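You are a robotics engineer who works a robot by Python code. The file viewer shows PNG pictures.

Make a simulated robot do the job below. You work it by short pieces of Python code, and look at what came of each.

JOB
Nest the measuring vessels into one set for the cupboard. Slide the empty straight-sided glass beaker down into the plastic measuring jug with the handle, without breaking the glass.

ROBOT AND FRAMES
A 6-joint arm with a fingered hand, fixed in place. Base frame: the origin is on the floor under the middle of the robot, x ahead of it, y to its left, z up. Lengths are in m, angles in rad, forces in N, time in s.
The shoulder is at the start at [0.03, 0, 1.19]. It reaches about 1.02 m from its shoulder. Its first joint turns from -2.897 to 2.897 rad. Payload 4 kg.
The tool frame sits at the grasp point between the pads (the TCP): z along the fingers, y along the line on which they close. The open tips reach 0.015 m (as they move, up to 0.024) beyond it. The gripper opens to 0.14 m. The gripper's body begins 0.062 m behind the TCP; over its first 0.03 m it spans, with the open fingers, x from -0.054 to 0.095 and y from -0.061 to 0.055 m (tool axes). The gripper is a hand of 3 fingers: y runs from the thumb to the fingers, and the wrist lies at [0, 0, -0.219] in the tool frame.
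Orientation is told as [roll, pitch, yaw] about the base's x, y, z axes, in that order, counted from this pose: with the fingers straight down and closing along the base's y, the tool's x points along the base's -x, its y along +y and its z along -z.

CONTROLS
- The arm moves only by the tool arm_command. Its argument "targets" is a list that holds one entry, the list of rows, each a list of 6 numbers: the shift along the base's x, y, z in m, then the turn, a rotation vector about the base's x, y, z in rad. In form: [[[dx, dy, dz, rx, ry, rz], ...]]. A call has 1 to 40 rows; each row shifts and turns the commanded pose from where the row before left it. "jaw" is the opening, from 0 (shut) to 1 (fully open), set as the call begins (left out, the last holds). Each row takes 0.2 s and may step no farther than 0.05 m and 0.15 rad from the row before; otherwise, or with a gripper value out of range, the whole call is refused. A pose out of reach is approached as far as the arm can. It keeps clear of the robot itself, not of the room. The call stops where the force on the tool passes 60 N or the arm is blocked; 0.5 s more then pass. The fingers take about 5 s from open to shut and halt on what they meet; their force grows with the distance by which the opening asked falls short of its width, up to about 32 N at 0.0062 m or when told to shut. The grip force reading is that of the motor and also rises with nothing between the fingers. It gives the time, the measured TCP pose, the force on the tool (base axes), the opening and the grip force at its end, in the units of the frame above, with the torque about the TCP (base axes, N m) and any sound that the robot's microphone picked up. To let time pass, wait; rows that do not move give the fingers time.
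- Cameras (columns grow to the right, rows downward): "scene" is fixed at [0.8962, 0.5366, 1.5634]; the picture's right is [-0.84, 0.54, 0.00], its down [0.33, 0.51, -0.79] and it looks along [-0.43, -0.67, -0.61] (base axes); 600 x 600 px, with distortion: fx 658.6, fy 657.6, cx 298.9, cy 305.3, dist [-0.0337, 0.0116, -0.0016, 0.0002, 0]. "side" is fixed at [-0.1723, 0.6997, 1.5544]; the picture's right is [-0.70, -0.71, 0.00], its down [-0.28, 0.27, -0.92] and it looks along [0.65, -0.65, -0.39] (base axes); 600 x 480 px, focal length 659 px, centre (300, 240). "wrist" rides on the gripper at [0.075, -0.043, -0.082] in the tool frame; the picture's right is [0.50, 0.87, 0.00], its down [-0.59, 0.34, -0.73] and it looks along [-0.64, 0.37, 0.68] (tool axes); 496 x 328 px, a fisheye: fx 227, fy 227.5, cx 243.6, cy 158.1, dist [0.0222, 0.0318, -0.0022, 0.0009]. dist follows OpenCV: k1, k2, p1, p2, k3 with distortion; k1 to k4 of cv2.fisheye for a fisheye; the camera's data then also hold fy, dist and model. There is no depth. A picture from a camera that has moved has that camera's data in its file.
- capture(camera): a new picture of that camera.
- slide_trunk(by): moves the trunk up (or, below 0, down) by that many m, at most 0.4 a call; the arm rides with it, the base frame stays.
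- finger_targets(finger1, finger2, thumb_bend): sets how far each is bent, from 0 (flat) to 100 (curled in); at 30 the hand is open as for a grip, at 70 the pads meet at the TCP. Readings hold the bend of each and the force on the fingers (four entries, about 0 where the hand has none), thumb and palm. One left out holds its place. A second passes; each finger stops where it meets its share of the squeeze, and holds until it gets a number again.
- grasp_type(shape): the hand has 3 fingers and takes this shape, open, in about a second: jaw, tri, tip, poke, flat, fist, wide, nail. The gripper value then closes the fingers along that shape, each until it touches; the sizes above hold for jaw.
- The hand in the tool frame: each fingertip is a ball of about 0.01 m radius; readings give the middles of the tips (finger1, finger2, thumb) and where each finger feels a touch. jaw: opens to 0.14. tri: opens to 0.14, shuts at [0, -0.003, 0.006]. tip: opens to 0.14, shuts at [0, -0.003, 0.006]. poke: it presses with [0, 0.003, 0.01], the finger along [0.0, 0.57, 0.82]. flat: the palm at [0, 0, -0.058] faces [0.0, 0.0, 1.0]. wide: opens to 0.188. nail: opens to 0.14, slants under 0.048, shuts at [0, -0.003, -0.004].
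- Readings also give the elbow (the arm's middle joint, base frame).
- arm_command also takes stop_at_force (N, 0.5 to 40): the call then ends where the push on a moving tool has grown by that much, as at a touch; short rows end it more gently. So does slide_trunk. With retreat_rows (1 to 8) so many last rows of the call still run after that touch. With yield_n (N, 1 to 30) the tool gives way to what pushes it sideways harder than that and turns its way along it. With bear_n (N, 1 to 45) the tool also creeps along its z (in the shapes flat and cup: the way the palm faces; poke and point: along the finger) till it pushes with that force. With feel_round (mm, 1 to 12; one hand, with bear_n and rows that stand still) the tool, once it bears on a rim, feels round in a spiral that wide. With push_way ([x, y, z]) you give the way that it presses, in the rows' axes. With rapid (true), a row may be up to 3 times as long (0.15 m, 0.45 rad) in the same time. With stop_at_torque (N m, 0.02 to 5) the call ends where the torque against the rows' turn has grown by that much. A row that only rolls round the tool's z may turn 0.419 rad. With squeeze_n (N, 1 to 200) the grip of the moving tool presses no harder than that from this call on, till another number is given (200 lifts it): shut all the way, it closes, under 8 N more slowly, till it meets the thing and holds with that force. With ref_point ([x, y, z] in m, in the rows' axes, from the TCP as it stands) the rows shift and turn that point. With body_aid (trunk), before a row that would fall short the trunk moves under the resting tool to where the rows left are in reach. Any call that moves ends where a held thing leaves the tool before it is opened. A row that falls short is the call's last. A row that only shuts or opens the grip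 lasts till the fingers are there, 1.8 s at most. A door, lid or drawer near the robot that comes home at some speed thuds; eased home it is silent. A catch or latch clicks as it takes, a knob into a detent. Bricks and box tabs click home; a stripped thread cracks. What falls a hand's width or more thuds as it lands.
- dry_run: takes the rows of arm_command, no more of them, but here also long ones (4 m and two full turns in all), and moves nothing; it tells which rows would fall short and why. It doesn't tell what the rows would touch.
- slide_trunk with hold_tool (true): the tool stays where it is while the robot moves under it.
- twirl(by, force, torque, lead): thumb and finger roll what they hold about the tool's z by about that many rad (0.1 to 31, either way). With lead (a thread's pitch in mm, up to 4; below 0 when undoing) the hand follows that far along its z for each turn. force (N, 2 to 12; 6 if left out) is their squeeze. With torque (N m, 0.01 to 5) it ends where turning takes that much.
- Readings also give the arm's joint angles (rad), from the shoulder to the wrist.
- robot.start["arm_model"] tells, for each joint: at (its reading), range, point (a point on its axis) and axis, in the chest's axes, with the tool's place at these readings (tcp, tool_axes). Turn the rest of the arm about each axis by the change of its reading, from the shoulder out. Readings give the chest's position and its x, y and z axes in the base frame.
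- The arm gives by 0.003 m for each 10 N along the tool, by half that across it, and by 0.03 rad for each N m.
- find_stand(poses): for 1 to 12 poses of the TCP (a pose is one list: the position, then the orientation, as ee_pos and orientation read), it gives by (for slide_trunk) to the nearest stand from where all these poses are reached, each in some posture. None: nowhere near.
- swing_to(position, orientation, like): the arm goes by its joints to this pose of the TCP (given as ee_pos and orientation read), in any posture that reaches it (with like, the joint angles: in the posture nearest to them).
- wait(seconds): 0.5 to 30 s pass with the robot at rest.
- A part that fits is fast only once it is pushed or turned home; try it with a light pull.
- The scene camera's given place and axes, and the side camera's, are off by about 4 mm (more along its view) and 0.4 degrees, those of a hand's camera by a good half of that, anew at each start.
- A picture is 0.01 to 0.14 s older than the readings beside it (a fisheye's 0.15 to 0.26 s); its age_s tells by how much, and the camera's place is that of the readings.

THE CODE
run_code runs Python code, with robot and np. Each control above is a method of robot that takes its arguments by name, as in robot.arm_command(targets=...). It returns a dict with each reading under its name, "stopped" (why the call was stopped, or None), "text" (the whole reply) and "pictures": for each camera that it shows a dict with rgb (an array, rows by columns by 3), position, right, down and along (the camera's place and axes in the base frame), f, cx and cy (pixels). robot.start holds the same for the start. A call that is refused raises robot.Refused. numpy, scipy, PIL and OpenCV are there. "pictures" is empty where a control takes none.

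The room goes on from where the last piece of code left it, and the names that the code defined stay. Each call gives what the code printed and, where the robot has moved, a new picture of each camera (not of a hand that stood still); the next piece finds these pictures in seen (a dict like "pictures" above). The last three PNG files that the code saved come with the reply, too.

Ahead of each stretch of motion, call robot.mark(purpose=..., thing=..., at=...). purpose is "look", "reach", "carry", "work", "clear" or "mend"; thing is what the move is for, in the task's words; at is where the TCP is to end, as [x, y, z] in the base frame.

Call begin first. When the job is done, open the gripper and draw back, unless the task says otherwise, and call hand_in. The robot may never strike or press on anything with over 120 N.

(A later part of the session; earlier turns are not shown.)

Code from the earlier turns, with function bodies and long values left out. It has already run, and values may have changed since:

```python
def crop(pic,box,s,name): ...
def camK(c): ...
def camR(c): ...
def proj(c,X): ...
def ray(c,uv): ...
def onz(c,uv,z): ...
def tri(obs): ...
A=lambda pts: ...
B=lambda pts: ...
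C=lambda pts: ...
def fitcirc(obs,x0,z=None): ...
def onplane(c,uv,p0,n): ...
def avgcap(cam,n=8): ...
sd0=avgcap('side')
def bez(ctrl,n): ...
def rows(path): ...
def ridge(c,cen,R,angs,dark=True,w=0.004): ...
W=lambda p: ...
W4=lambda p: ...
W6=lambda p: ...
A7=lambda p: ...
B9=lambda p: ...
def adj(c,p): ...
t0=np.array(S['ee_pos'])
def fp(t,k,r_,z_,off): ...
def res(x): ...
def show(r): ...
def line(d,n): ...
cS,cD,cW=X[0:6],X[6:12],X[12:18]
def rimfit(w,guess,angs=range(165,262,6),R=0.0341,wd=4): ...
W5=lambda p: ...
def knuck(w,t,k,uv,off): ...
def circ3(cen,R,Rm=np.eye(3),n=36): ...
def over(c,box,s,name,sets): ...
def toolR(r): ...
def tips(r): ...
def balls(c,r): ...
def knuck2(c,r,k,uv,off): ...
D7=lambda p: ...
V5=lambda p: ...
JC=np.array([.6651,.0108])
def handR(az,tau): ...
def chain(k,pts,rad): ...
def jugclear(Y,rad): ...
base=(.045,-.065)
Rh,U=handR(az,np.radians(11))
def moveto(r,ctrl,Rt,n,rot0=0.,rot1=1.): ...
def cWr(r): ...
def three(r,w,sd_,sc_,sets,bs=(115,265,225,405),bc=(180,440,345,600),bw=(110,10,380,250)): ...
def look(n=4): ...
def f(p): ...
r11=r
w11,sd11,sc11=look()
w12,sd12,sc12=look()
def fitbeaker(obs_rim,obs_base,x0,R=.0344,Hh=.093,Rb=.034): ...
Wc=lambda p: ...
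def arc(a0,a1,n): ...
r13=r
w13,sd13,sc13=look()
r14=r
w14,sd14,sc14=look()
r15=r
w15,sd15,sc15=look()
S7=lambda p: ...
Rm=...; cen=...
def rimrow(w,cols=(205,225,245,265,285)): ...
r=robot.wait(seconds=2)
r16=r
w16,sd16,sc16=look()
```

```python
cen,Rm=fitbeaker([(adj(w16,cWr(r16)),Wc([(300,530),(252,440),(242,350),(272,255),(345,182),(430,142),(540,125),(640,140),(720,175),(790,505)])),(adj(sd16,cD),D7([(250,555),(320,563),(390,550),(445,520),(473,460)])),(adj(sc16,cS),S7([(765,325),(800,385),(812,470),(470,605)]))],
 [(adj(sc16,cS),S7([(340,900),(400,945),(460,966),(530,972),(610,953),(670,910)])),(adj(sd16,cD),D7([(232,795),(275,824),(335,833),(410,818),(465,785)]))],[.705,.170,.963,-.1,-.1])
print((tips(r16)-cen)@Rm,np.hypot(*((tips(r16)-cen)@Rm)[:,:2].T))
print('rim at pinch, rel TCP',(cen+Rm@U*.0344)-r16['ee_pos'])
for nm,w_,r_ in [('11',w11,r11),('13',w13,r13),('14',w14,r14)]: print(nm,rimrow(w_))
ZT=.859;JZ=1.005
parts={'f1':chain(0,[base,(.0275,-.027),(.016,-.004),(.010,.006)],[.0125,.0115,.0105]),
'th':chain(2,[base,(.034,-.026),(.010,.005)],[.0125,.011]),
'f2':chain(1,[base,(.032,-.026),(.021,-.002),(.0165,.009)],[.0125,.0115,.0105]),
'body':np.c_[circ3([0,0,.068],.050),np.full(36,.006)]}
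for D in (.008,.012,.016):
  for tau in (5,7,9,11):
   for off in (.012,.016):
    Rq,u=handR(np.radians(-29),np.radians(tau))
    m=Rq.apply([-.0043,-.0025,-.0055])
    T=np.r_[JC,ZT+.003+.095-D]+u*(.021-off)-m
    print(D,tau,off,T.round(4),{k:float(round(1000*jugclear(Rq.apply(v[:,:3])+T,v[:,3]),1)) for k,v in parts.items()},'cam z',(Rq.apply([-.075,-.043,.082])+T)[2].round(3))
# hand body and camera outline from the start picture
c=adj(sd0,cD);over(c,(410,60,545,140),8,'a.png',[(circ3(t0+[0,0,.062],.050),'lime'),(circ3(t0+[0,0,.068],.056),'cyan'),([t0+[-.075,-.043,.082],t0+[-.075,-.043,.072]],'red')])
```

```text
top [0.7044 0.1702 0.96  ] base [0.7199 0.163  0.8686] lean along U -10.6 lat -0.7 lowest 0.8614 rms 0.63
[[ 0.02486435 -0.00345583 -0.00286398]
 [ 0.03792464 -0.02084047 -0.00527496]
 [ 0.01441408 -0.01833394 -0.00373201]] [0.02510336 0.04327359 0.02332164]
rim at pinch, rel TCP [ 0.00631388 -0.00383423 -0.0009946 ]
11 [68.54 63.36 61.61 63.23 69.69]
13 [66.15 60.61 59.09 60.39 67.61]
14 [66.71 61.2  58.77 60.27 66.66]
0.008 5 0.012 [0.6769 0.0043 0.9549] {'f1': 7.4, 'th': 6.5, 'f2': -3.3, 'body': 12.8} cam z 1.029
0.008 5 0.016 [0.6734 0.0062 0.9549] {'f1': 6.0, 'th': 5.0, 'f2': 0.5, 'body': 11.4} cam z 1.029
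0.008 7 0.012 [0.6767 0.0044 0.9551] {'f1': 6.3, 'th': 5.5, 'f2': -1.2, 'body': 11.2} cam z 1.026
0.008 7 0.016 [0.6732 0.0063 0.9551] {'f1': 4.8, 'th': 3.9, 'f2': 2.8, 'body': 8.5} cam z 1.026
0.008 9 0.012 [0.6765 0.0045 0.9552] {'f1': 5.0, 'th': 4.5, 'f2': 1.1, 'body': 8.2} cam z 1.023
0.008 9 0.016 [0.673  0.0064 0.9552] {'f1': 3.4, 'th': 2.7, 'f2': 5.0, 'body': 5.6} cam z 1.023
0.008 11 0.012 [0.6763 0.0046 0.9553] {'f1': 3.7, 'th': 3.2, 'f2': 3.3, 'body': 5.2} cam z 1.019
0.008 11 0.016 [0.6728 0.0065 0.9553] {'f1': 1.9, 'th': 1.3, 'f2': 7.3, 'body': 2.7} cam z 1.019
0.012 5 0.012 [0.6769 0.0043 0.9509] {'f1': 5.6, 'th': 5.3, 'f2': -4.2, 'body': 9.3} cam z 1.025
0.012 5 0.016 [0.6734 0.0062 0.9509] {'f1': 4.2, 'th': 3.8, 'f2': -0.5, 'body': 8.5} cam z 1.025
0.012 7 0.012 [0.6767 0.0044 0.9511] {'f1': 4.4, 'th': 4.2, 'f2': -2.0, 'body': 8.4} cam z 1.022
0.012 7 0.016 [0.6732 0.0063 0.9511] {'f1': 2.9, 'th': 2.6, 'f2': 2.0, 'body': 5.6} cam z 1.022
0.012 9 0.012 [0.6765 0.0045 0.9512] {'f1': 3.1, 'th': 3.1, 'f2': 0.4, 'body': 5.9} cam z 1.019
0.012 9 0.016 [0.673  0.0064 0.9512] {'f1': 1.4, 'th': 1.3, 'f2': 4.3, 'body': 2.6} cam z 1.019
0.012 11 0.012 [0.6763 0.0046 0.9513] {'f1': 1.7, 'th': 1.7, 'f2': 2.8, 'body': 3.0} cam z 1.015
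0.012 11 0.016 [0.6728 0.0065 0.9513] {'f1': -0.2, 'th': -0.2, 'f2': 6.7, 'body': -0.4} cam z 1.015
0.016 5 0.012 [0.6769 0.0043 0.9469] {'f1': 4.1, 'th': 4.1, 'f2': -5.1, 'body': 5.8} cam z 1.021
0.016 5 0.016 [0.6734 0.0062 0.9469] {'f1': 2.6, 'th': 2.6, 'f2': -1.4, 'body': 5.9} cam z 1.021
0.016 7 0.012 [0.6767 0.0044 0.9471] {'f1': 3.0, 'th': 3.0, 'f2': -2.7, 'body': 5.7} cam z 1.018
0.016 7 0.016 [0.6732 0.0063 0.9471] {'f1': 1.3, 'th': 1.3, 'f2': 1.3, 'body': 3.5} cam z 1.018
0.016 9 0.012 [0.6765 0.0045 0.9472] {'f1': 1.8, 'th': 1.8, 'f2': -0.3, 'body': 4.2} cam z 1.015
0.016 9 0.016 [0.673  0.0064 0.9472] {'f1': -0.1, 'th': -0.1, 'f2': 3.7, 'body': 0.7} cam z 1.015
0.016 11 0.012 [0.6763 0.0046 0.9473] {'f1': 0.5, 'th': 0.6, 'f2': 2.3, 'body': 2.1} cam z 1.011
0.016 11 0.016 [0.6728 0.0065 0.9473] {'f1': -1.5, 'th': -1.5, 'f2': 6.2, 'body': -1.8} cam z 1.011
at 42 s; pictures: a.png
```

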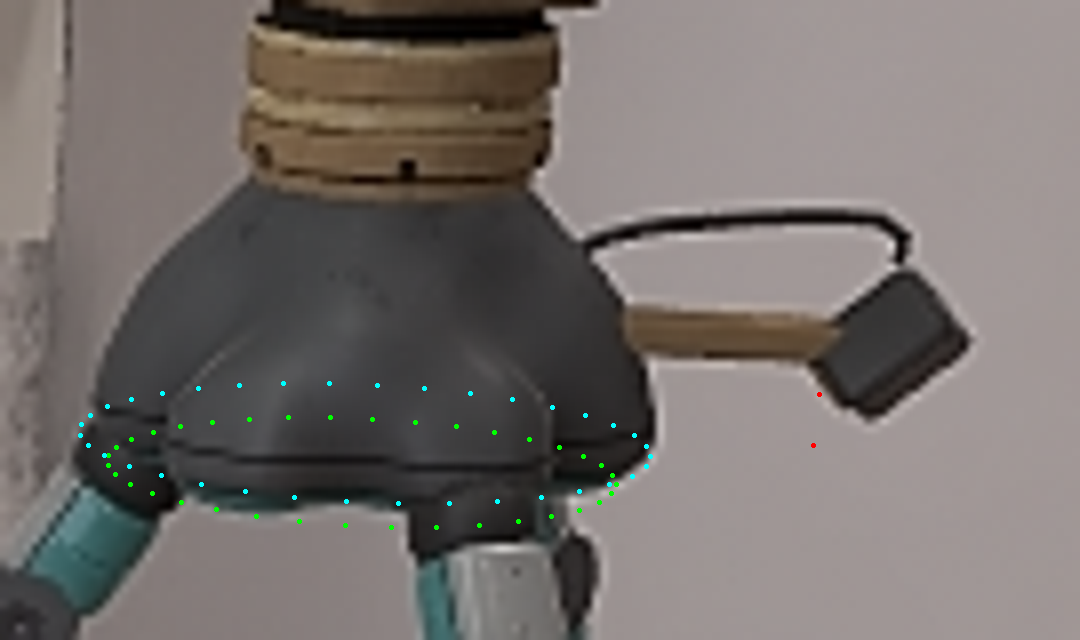

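```python
pa=arc(10.6,0,7);rr=rows(pa)
for i in range(3): rr[i][2]-=0.0023/3
robot.mark(purpose="mend",thing="glass beaker",at=[0.7426,0.1493,0.947])
r=robot.arm_command(targets=[rr],stop_at_force=6);show(r)
r=robot.arm_command(targets=[[[0]*6]*5],squeeze_n=1);show(r);r17=r
w17,sd17,sc17=look()
print(rimrow(w17))
three(r17,w17,sd17,sc17,[(circ3([.7205,.1625,.954],.0344),'lime'),(circ3([.7205,.1625,.861],.034),'cyan')],bc=(165,460,320,600))
```

```text
{'stopped': None, 'time': 43.5, 'ee_pos': [0.7406, 0.1497, 0.9552], 'orientation': [0.1, -0.162, -1.04], 'wrist_force': [-0.2, 0.0, 1.3], 'wrist_torque': [0.05, 0.0, 0.0], 'finger_gap': 0.0019, 'gripper_force': 8.7, 'bend': [71.0, 61.0, 76.0], 'finger forces': [2.6, 6.6, 0.0, 0.0, 8.7, 0.0], 'fingertips': [[0.0091, 0.0046, 0.0049], [-0.0138, 0.0079, 0.0077], [0.0006, -0.009, 0.0049]], 'touch': [[0.0131, 0.018, 0.0005], [-0.0065, 0.0042, 0.0064], [-0.0031, -0.0059, 0.006]]}
{'stopped': None, 'time': 44.6, 'ee_pos': [0.7407, 0.1498, 0.9551], 'orientation': [0.098, -0.162, -1.041], 'wrist_force': [-0.7, 0.6, 2.0], 'mean force': [-0.75, -0.33, 1.53], 'wrist_torque': [0.02, 0.01, -0.03], 'finger_gap': 0.0021, 'gripper_force': 10.3, 'bend': [71.0, 61.0, 72.0], 'finger forces': [7.7, 6.2, 0.1, 0.0, 7.7, 0.1], 'fingertips': [[0.0078, 0.0051, 0.0055], [-0.0131, 0.0091, 0.0079], [-0.0007, -0.0091, 0.0048]], 'touch': [[0.0037, 0.0053, 0.0054], [-0.0069, 0.0041, 0.0055], [-0.0025, -0.0065, 0.006]]}
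[64.43 58.64 56.89 59.13 65.7 ]
at 45 s; pictures: scene, wrist, side, a.png, b.png, c.png
```

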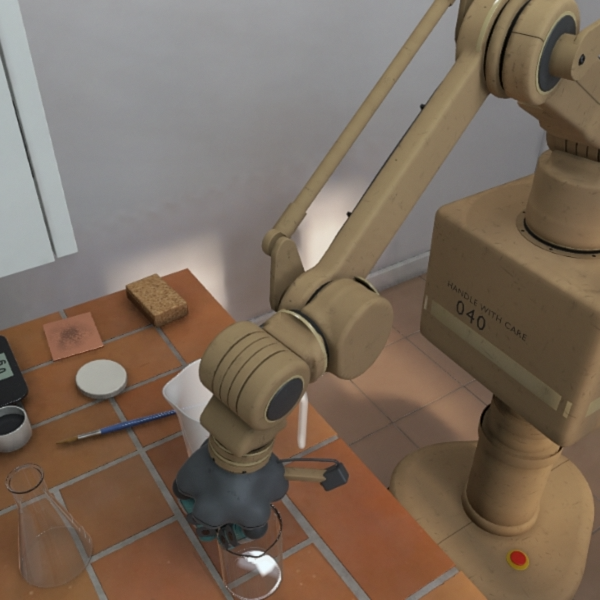

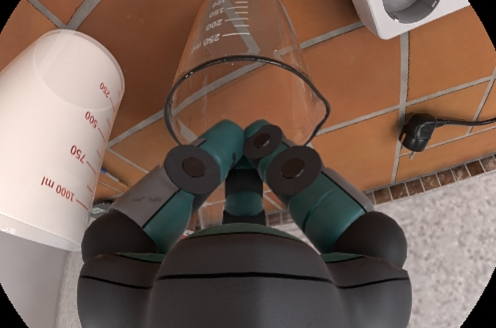

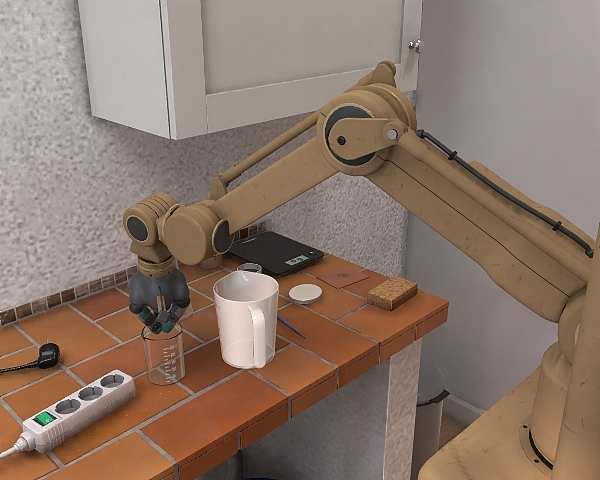

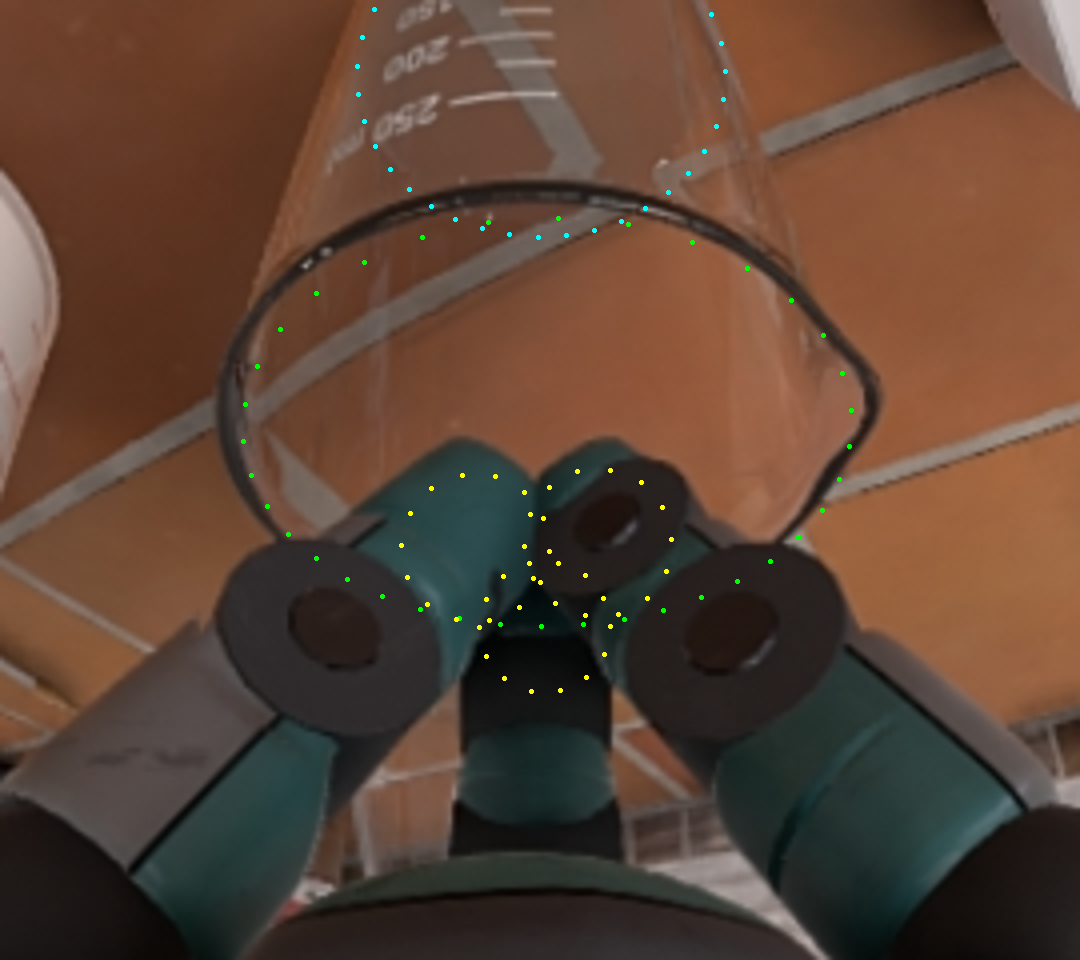

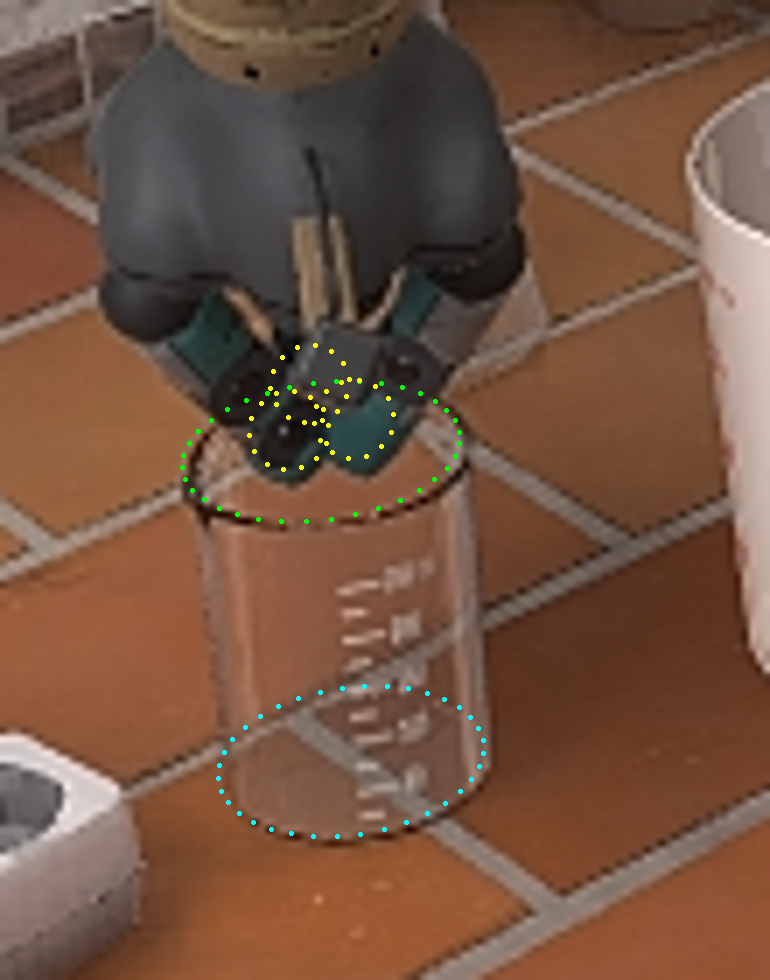

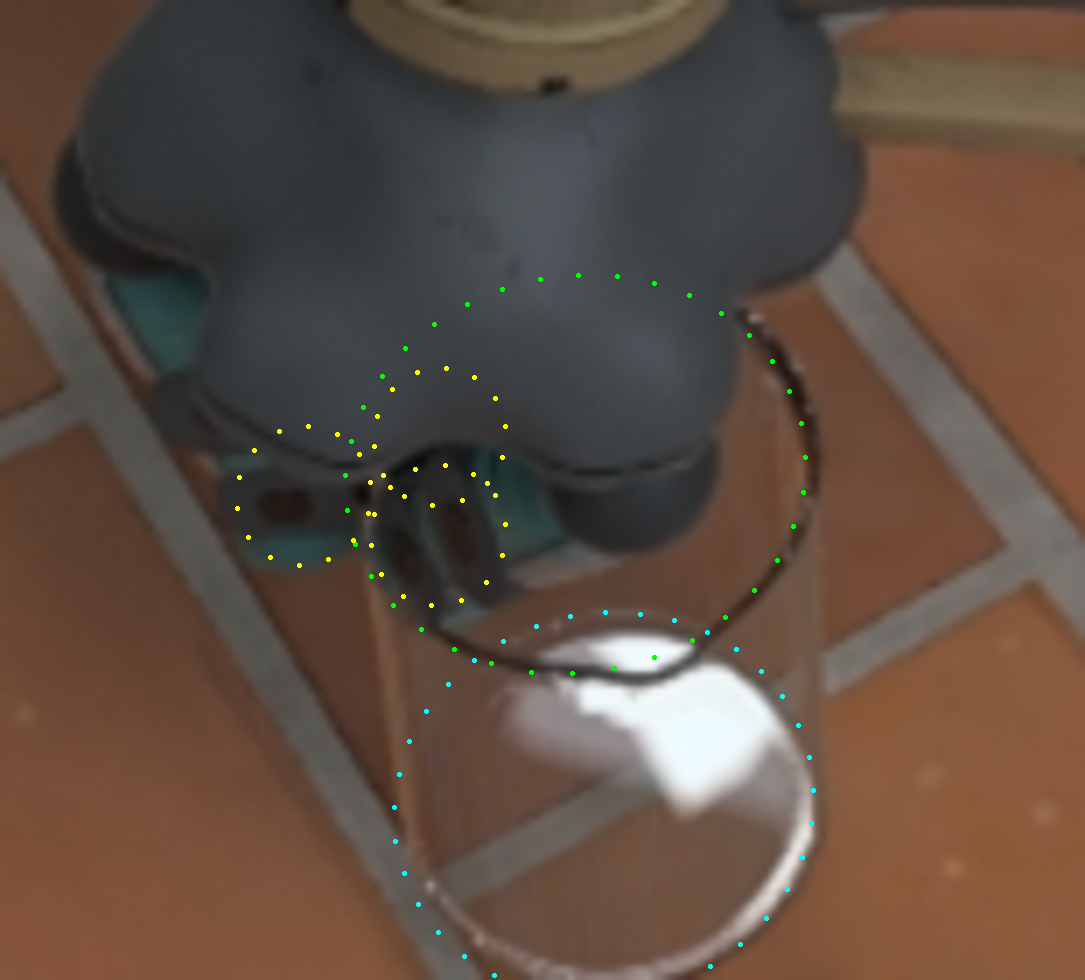

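```python
r=robot.finger_targets(finger2=66);show(r);r18=r
w18,sd18,sc18=look()
print(rimrow(w18))
three(r18,w18,sd18,sc18,[(circ3([.719,.1625,.954],.0344),'lime'),(circ3([.719,.1625,.861],.034),'cyan')],bc=(165,460,320,600))
```

```text
{'stopped': None, 'time': 45.5, 'ee_pos': [0.7407, 0.1498, 0.9552], 'orientation': [0.098, -0.162, -1.041], 'wrist_force': [-0.2, -0.4, 1.2], 'mean force': [-0.4, -0.12, 1.85], 'wrist_torque': [-0.04, -0.01, 0.0], 'finger_gap': 0.0021, 'gripper_force': 2.3, 'bend': [71.0, 61.0, 73.0], 'finger forces': [0.2, 3.1, 0.1, 0.0, 0.0, 0.1], 'fingertips': [[0.0078, 0.0051, 0.0055], [-0.0137, 0.0078, 0.0081], [-0.0007, -0.0091, 0.0048]], 'touch': [None, [-0.0069, 0.004, 0.0058], None]}
[65.43 59.66 58.39 60.3  67.07]
at 46 s; pictures: scene, wrist, side, a.png, b.png, c.png
```

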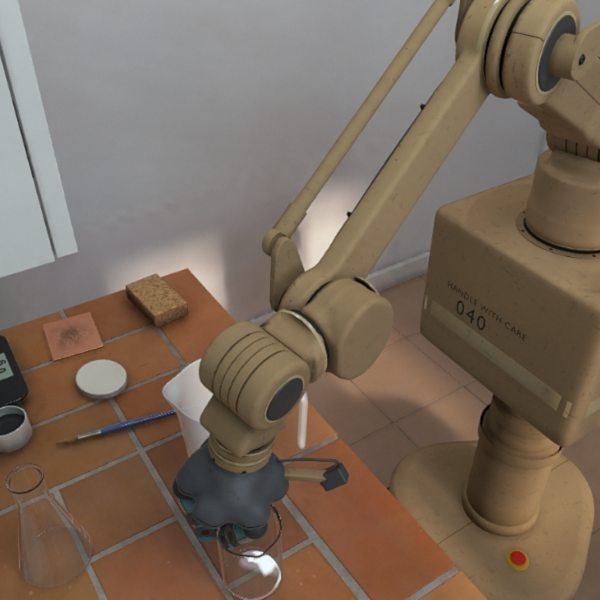

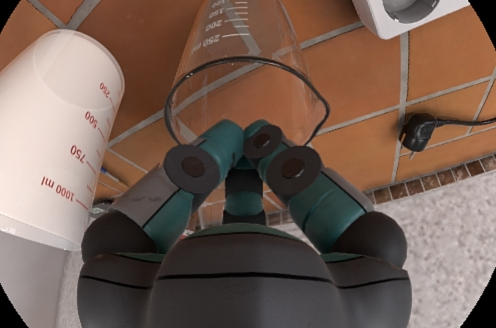

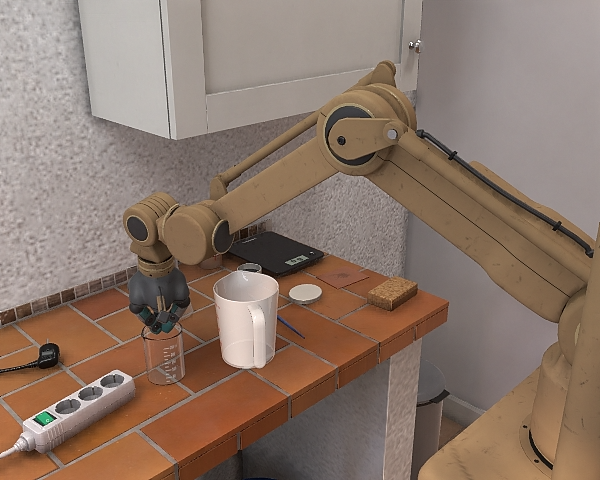

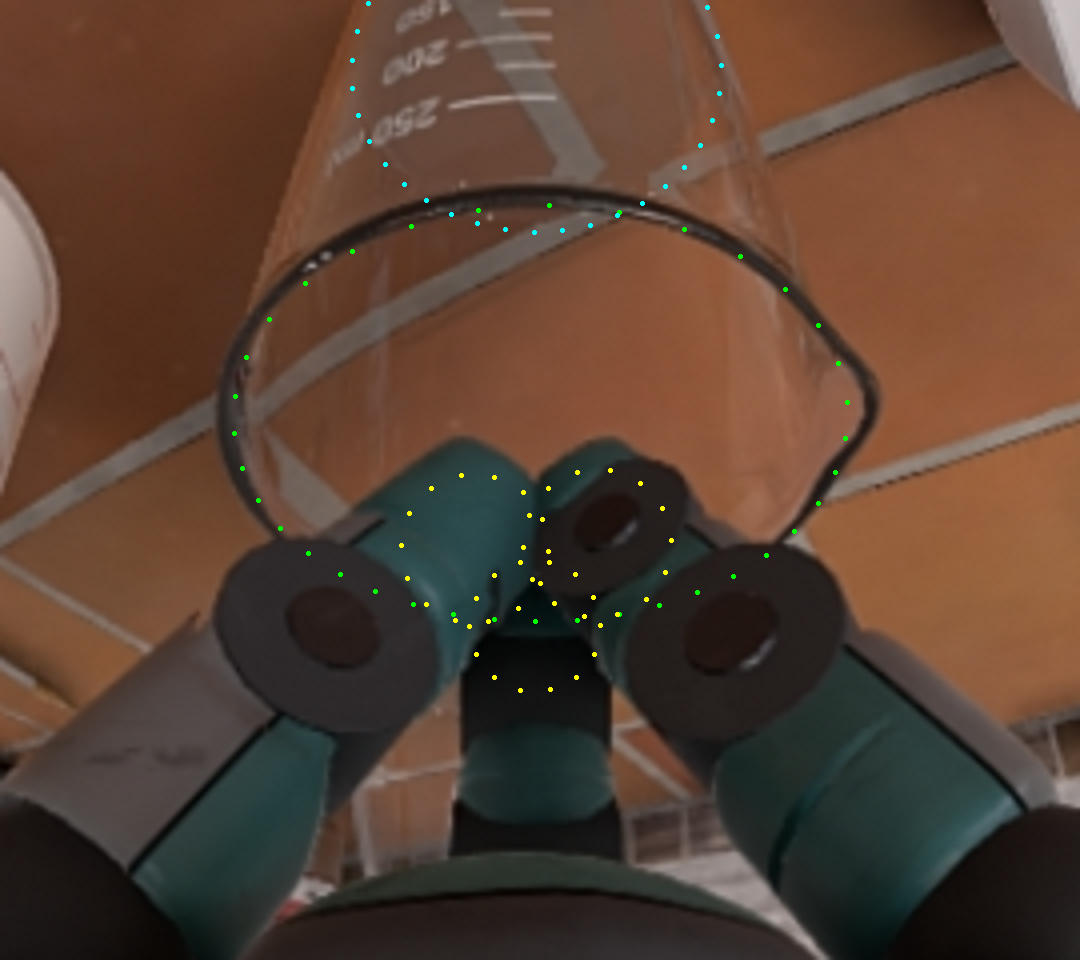

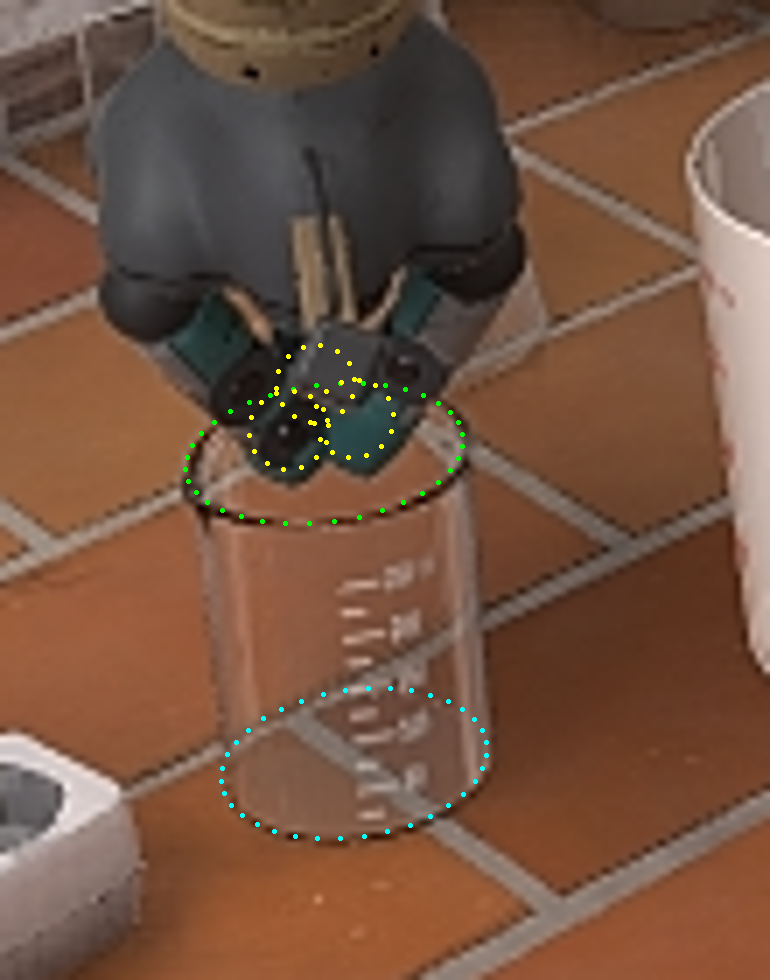

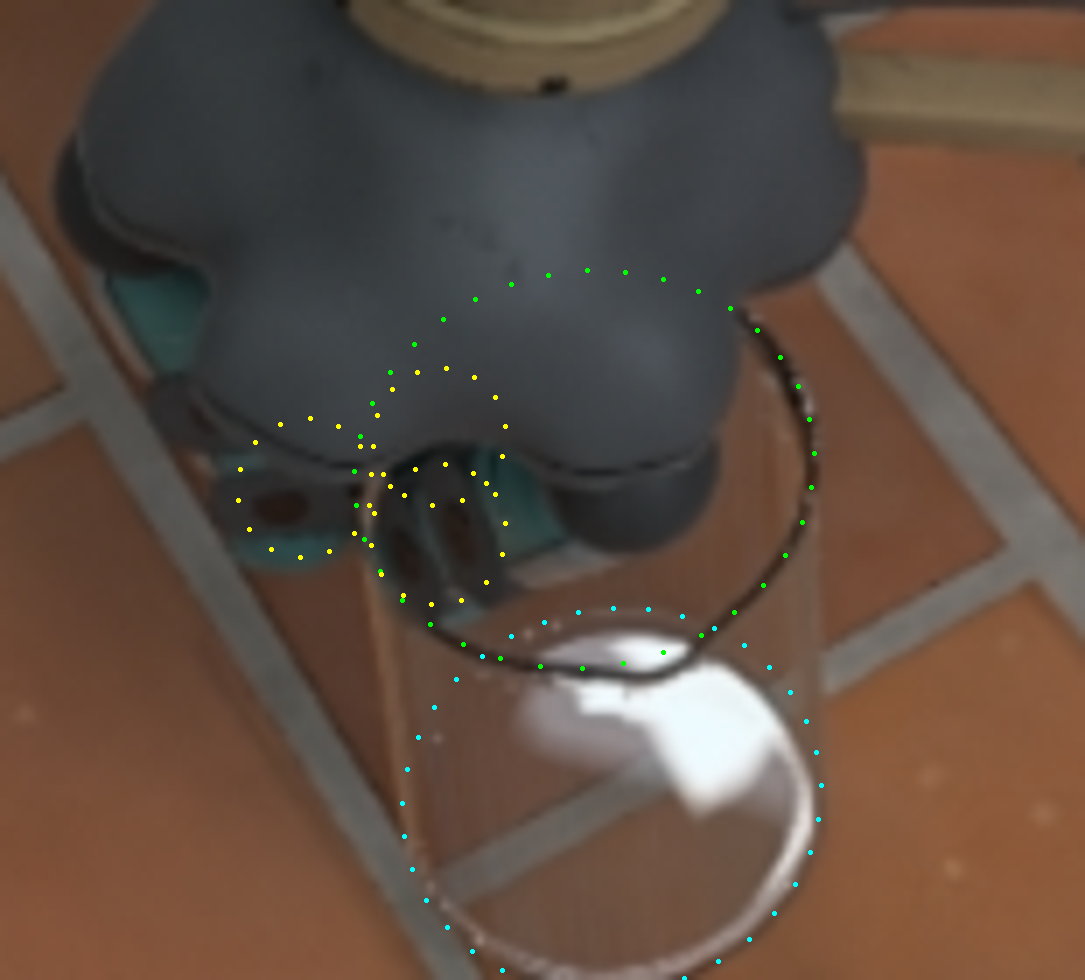

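```python
r=robot.wait(seconds=0.8);show(r)
robot.mark(purpose="mend",thing="glass beaker",at=[0.7413,0.1495,0.9467])
r=robot.arm_command(targets=[line(U*.0006+[0,0,-0.0085],7)],stop_at_force=8,squeeze_n=60);show(r);r19=r
w19,sd19,sc19=look()
print(rimrow(w19))
three(r19,w19,sd19,sc19,[(circ3([.719,.1625,.954],.0344),'lime'),(circ3([.719,.1625,.861],.034),'cyan')],bc=(165,460,320,600))
```

```text
{'stopped': None, 'time': 46.3, 'ee_pos': [0.7407, 0.1498, 0.9551], 'orientation': [0.098, -0.162, -1.041], 'wrist_force': [-1.0, 0.0, 1.1], 'mean force': [-0.64, -0.2, 1.42], 'wrist_torque': [-0.02, 0.05, -0.04], 'finger_gap': 0.0021, 'gripper_force': 1.6, 'bend': [71.0, 61.0, 73.0], 'finger forces': [0.2, 3.0, 0.1, 0.0, 0.0, 0.1], 'fingertips': [[0.0078, 0.0051, 0.0055], [-0.0137, 0.0078, 0.0081], [-0.0007, -0.0091, 0.0048]], 'touch': [None, [-0.0073, 0.0043, 0.0051], None]}
{'stopped': None, 'time': 48.0, 'ee_pos': [0.7406, 0.1501, 0.9486], 'orientation': [0.099, -0.162, -1.041], 'wrist_force': [-0.4, 0.9, 7.5], 'wrist_torque': [-0.02, 0.02, -0.01], 'finger_gap': 0.0021, 'gripper_force': 7.5, 'bend': [71.0, 60.0, 74.0], 'finger forces': [6.3, 4.2, 0.1, 0.1, 5.4, 0.0], 'fingertips': [[0.0078, 0.0051, 0.0055], [-0.0153, 0.0091, 0.0087], [-0.0007, -0.0091, 0.0048]], 'touch': [[0.0177, 0.0195, -0.007], [-0.0099, 0.0047, -0.0043], [-0.0088, -0.0237, -0.0079]]}
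[78.25 73.31 72.45 74.   80.49]
at 48 s; pictures: scene, wrist, side, a.png, b.png, c.png
```

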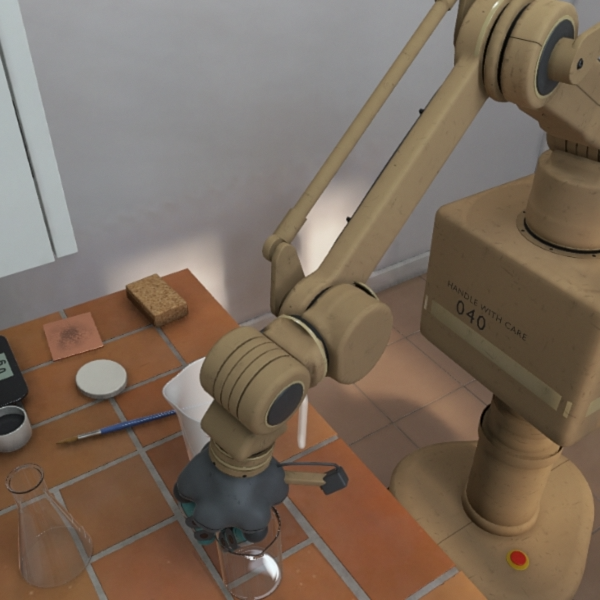

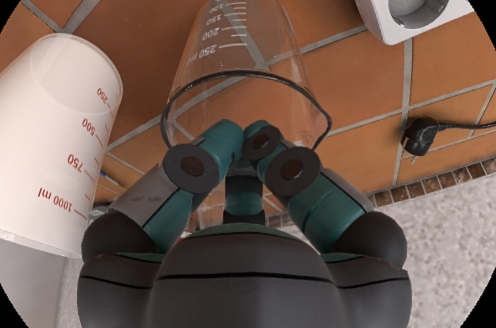

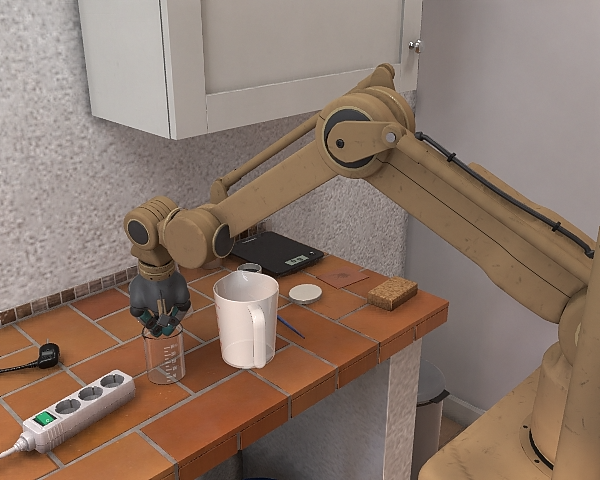

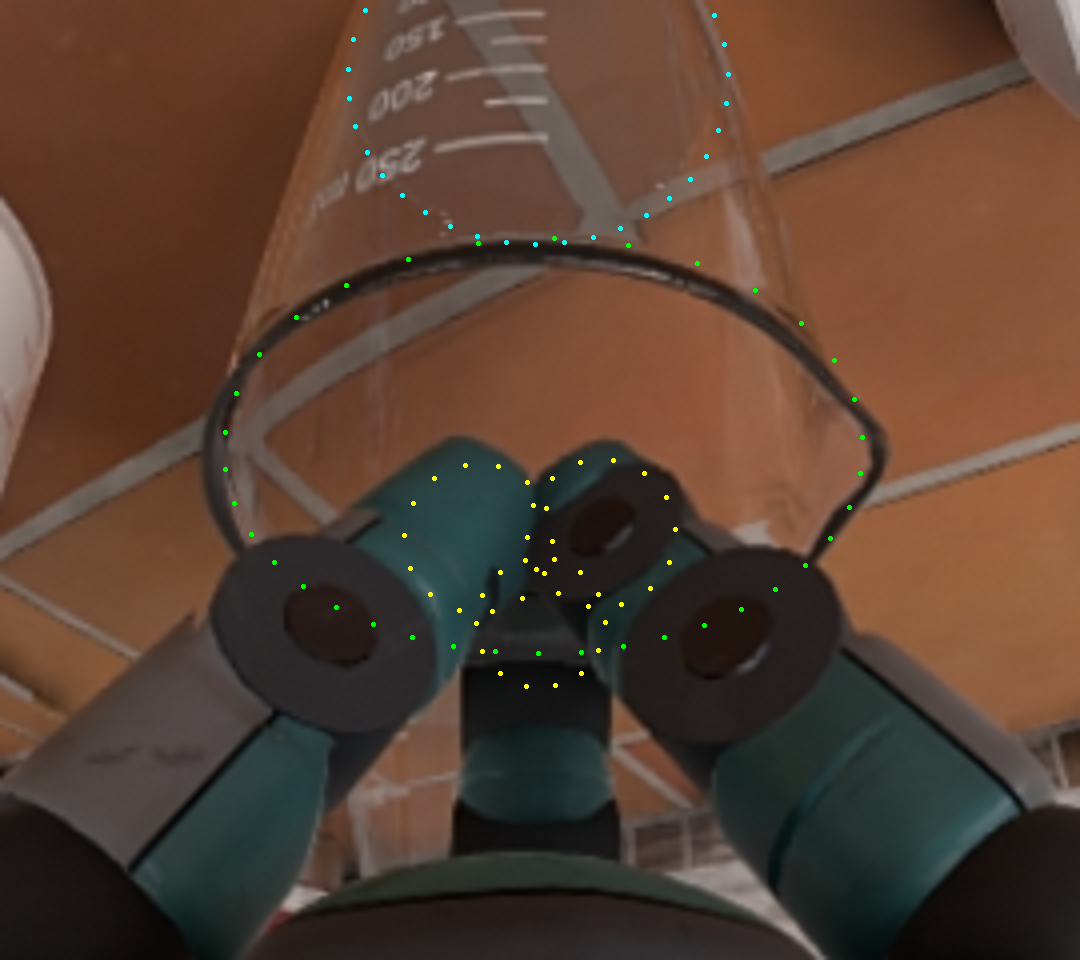

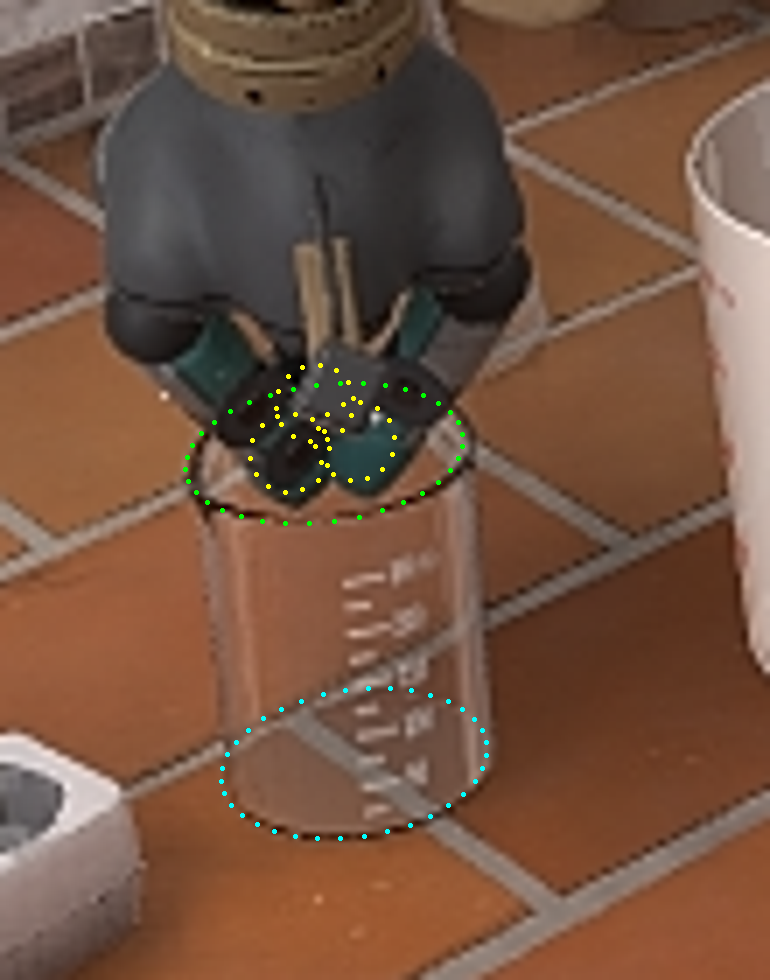

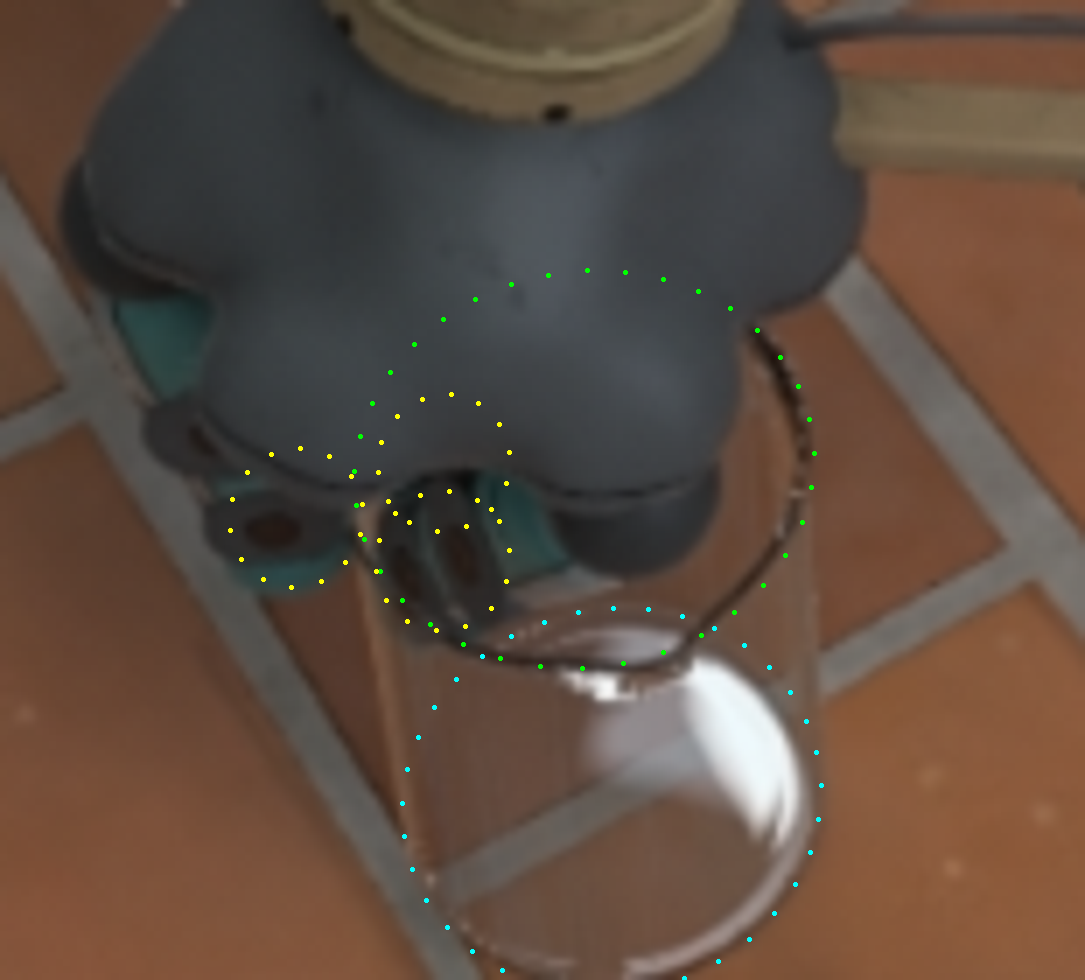

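```python
r=robot.finger_targets(finger2=78);show(r)
robot.mark(purpose="carry",thing="glass beaker",at=[0.7413,0.1495,0.963])
r=robot.arm_command(targets=[line([0,0,0.016],6)]);show(r);r20=r
w20=avgcap('wrist',4);print(rimrow(w20))
r=robot.wait(seconds=2);show(r);r21=r
w21,sd21,sc21=look()
print(rimrow(w21))
three(r21,w21,sd21,sc21,[(circ3([.719,.1625,.968],.0344),'lime'),(circ3([.719,.1625,.875],.034),'cyan')],bc=(165,460,320,600))
```

```text
{'stopped': None, 'time': 48.8, 'ee_pos': [0.7393, 0.1495, 0.9471], 'orientation': [0.099, -0.162, -1.041], 'wrist_force': [0.1, -0.7, 2.1], 'mean force': [-0.2, 0.01, 4.48], 'wrist_torque': [-0.04, -0.04, -0.01], 'finger_gap': 0.001, 'gripper_force': 6.7, 'bend': [72.0, 62.0, 73.0], 'finger forces': [3.9, 5.5, 0.0, 0.1, 3.9, 0.0], 'fingertips': [[0.0067, 0.0046, 0.0045], [-0.0153, 0.0091, 0.0087], [-0.0003, -0.0097, 0.006]], 'touch': [[0.0166, 0.0204, -0.009], [-0.0082, 0.0045, 0.0069], [-0.0093, -0.0258, -0.0108]]}
{'stopped': None, 'time': 50.2, 'ee_pos': [0.7412, 0.1506, 0.9622], 'orientation': [0.099, -0.162, -1.041], 'wrist_force': [-0.6, -0.5, 0.1], 'wrist_torque': [-0.01, -0.04, -0.03], 'finger_gap': 0.001, 'gripper_force': 6.3, 'bend': [72.0, 62.0, 72.0], 'finger forces': [3.8, 5.3, 0.1, 0.0, 3.7, 0.0], 'fingertips': [[0.0067, 0.0046, 0.0045], [-0.0148, 0.0076, 0.0085], [-0.0003, -0.0097, 0.006]], 'touch': [[0.0174, 0.0203, -0.0091], [-0.0082, 0.0039, 0.0071], [-0.0092, -0.026, -0.0104]]}
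[85.5  80.7  79.74 81.45 87.39]
{'stopped': None, 'time': 52.2, 'ee_pos': [0.7412, 0.1506, 0.9619], 'orientation': [0.099, -0.162, -1.041], 'wrist_force': [-0.3, 0.7, -1.0], 'mean force': [-0.27, -0.17, -0.91], 'wrist_torque': [0.04, -0.04, 0.0], 'finger_gap': 0.0013, 'gripper_force': 6.6, 'bend': [72.0, 62.0, 73.0], 'finger forces': [4.1, 5.3, 0.0, 0.1, 4.3, 0.0], 'fingertips': [[0.0067, 0.0046, 0.0045], [-0.0148, 0.0076, 0.0085], [0.0, -0.0095, 0.0051]], 'touch': [[0.017, 0.0197, -0.0093], [-0.0075, 0.0043, 0.007], [-0.0092, -0.0261, -0.0103]]}
[85.28 80.66 79.6  81.03 86.84]
at 52 s; pictures: scene, wrist, side, a.png, b.png, c.png
```

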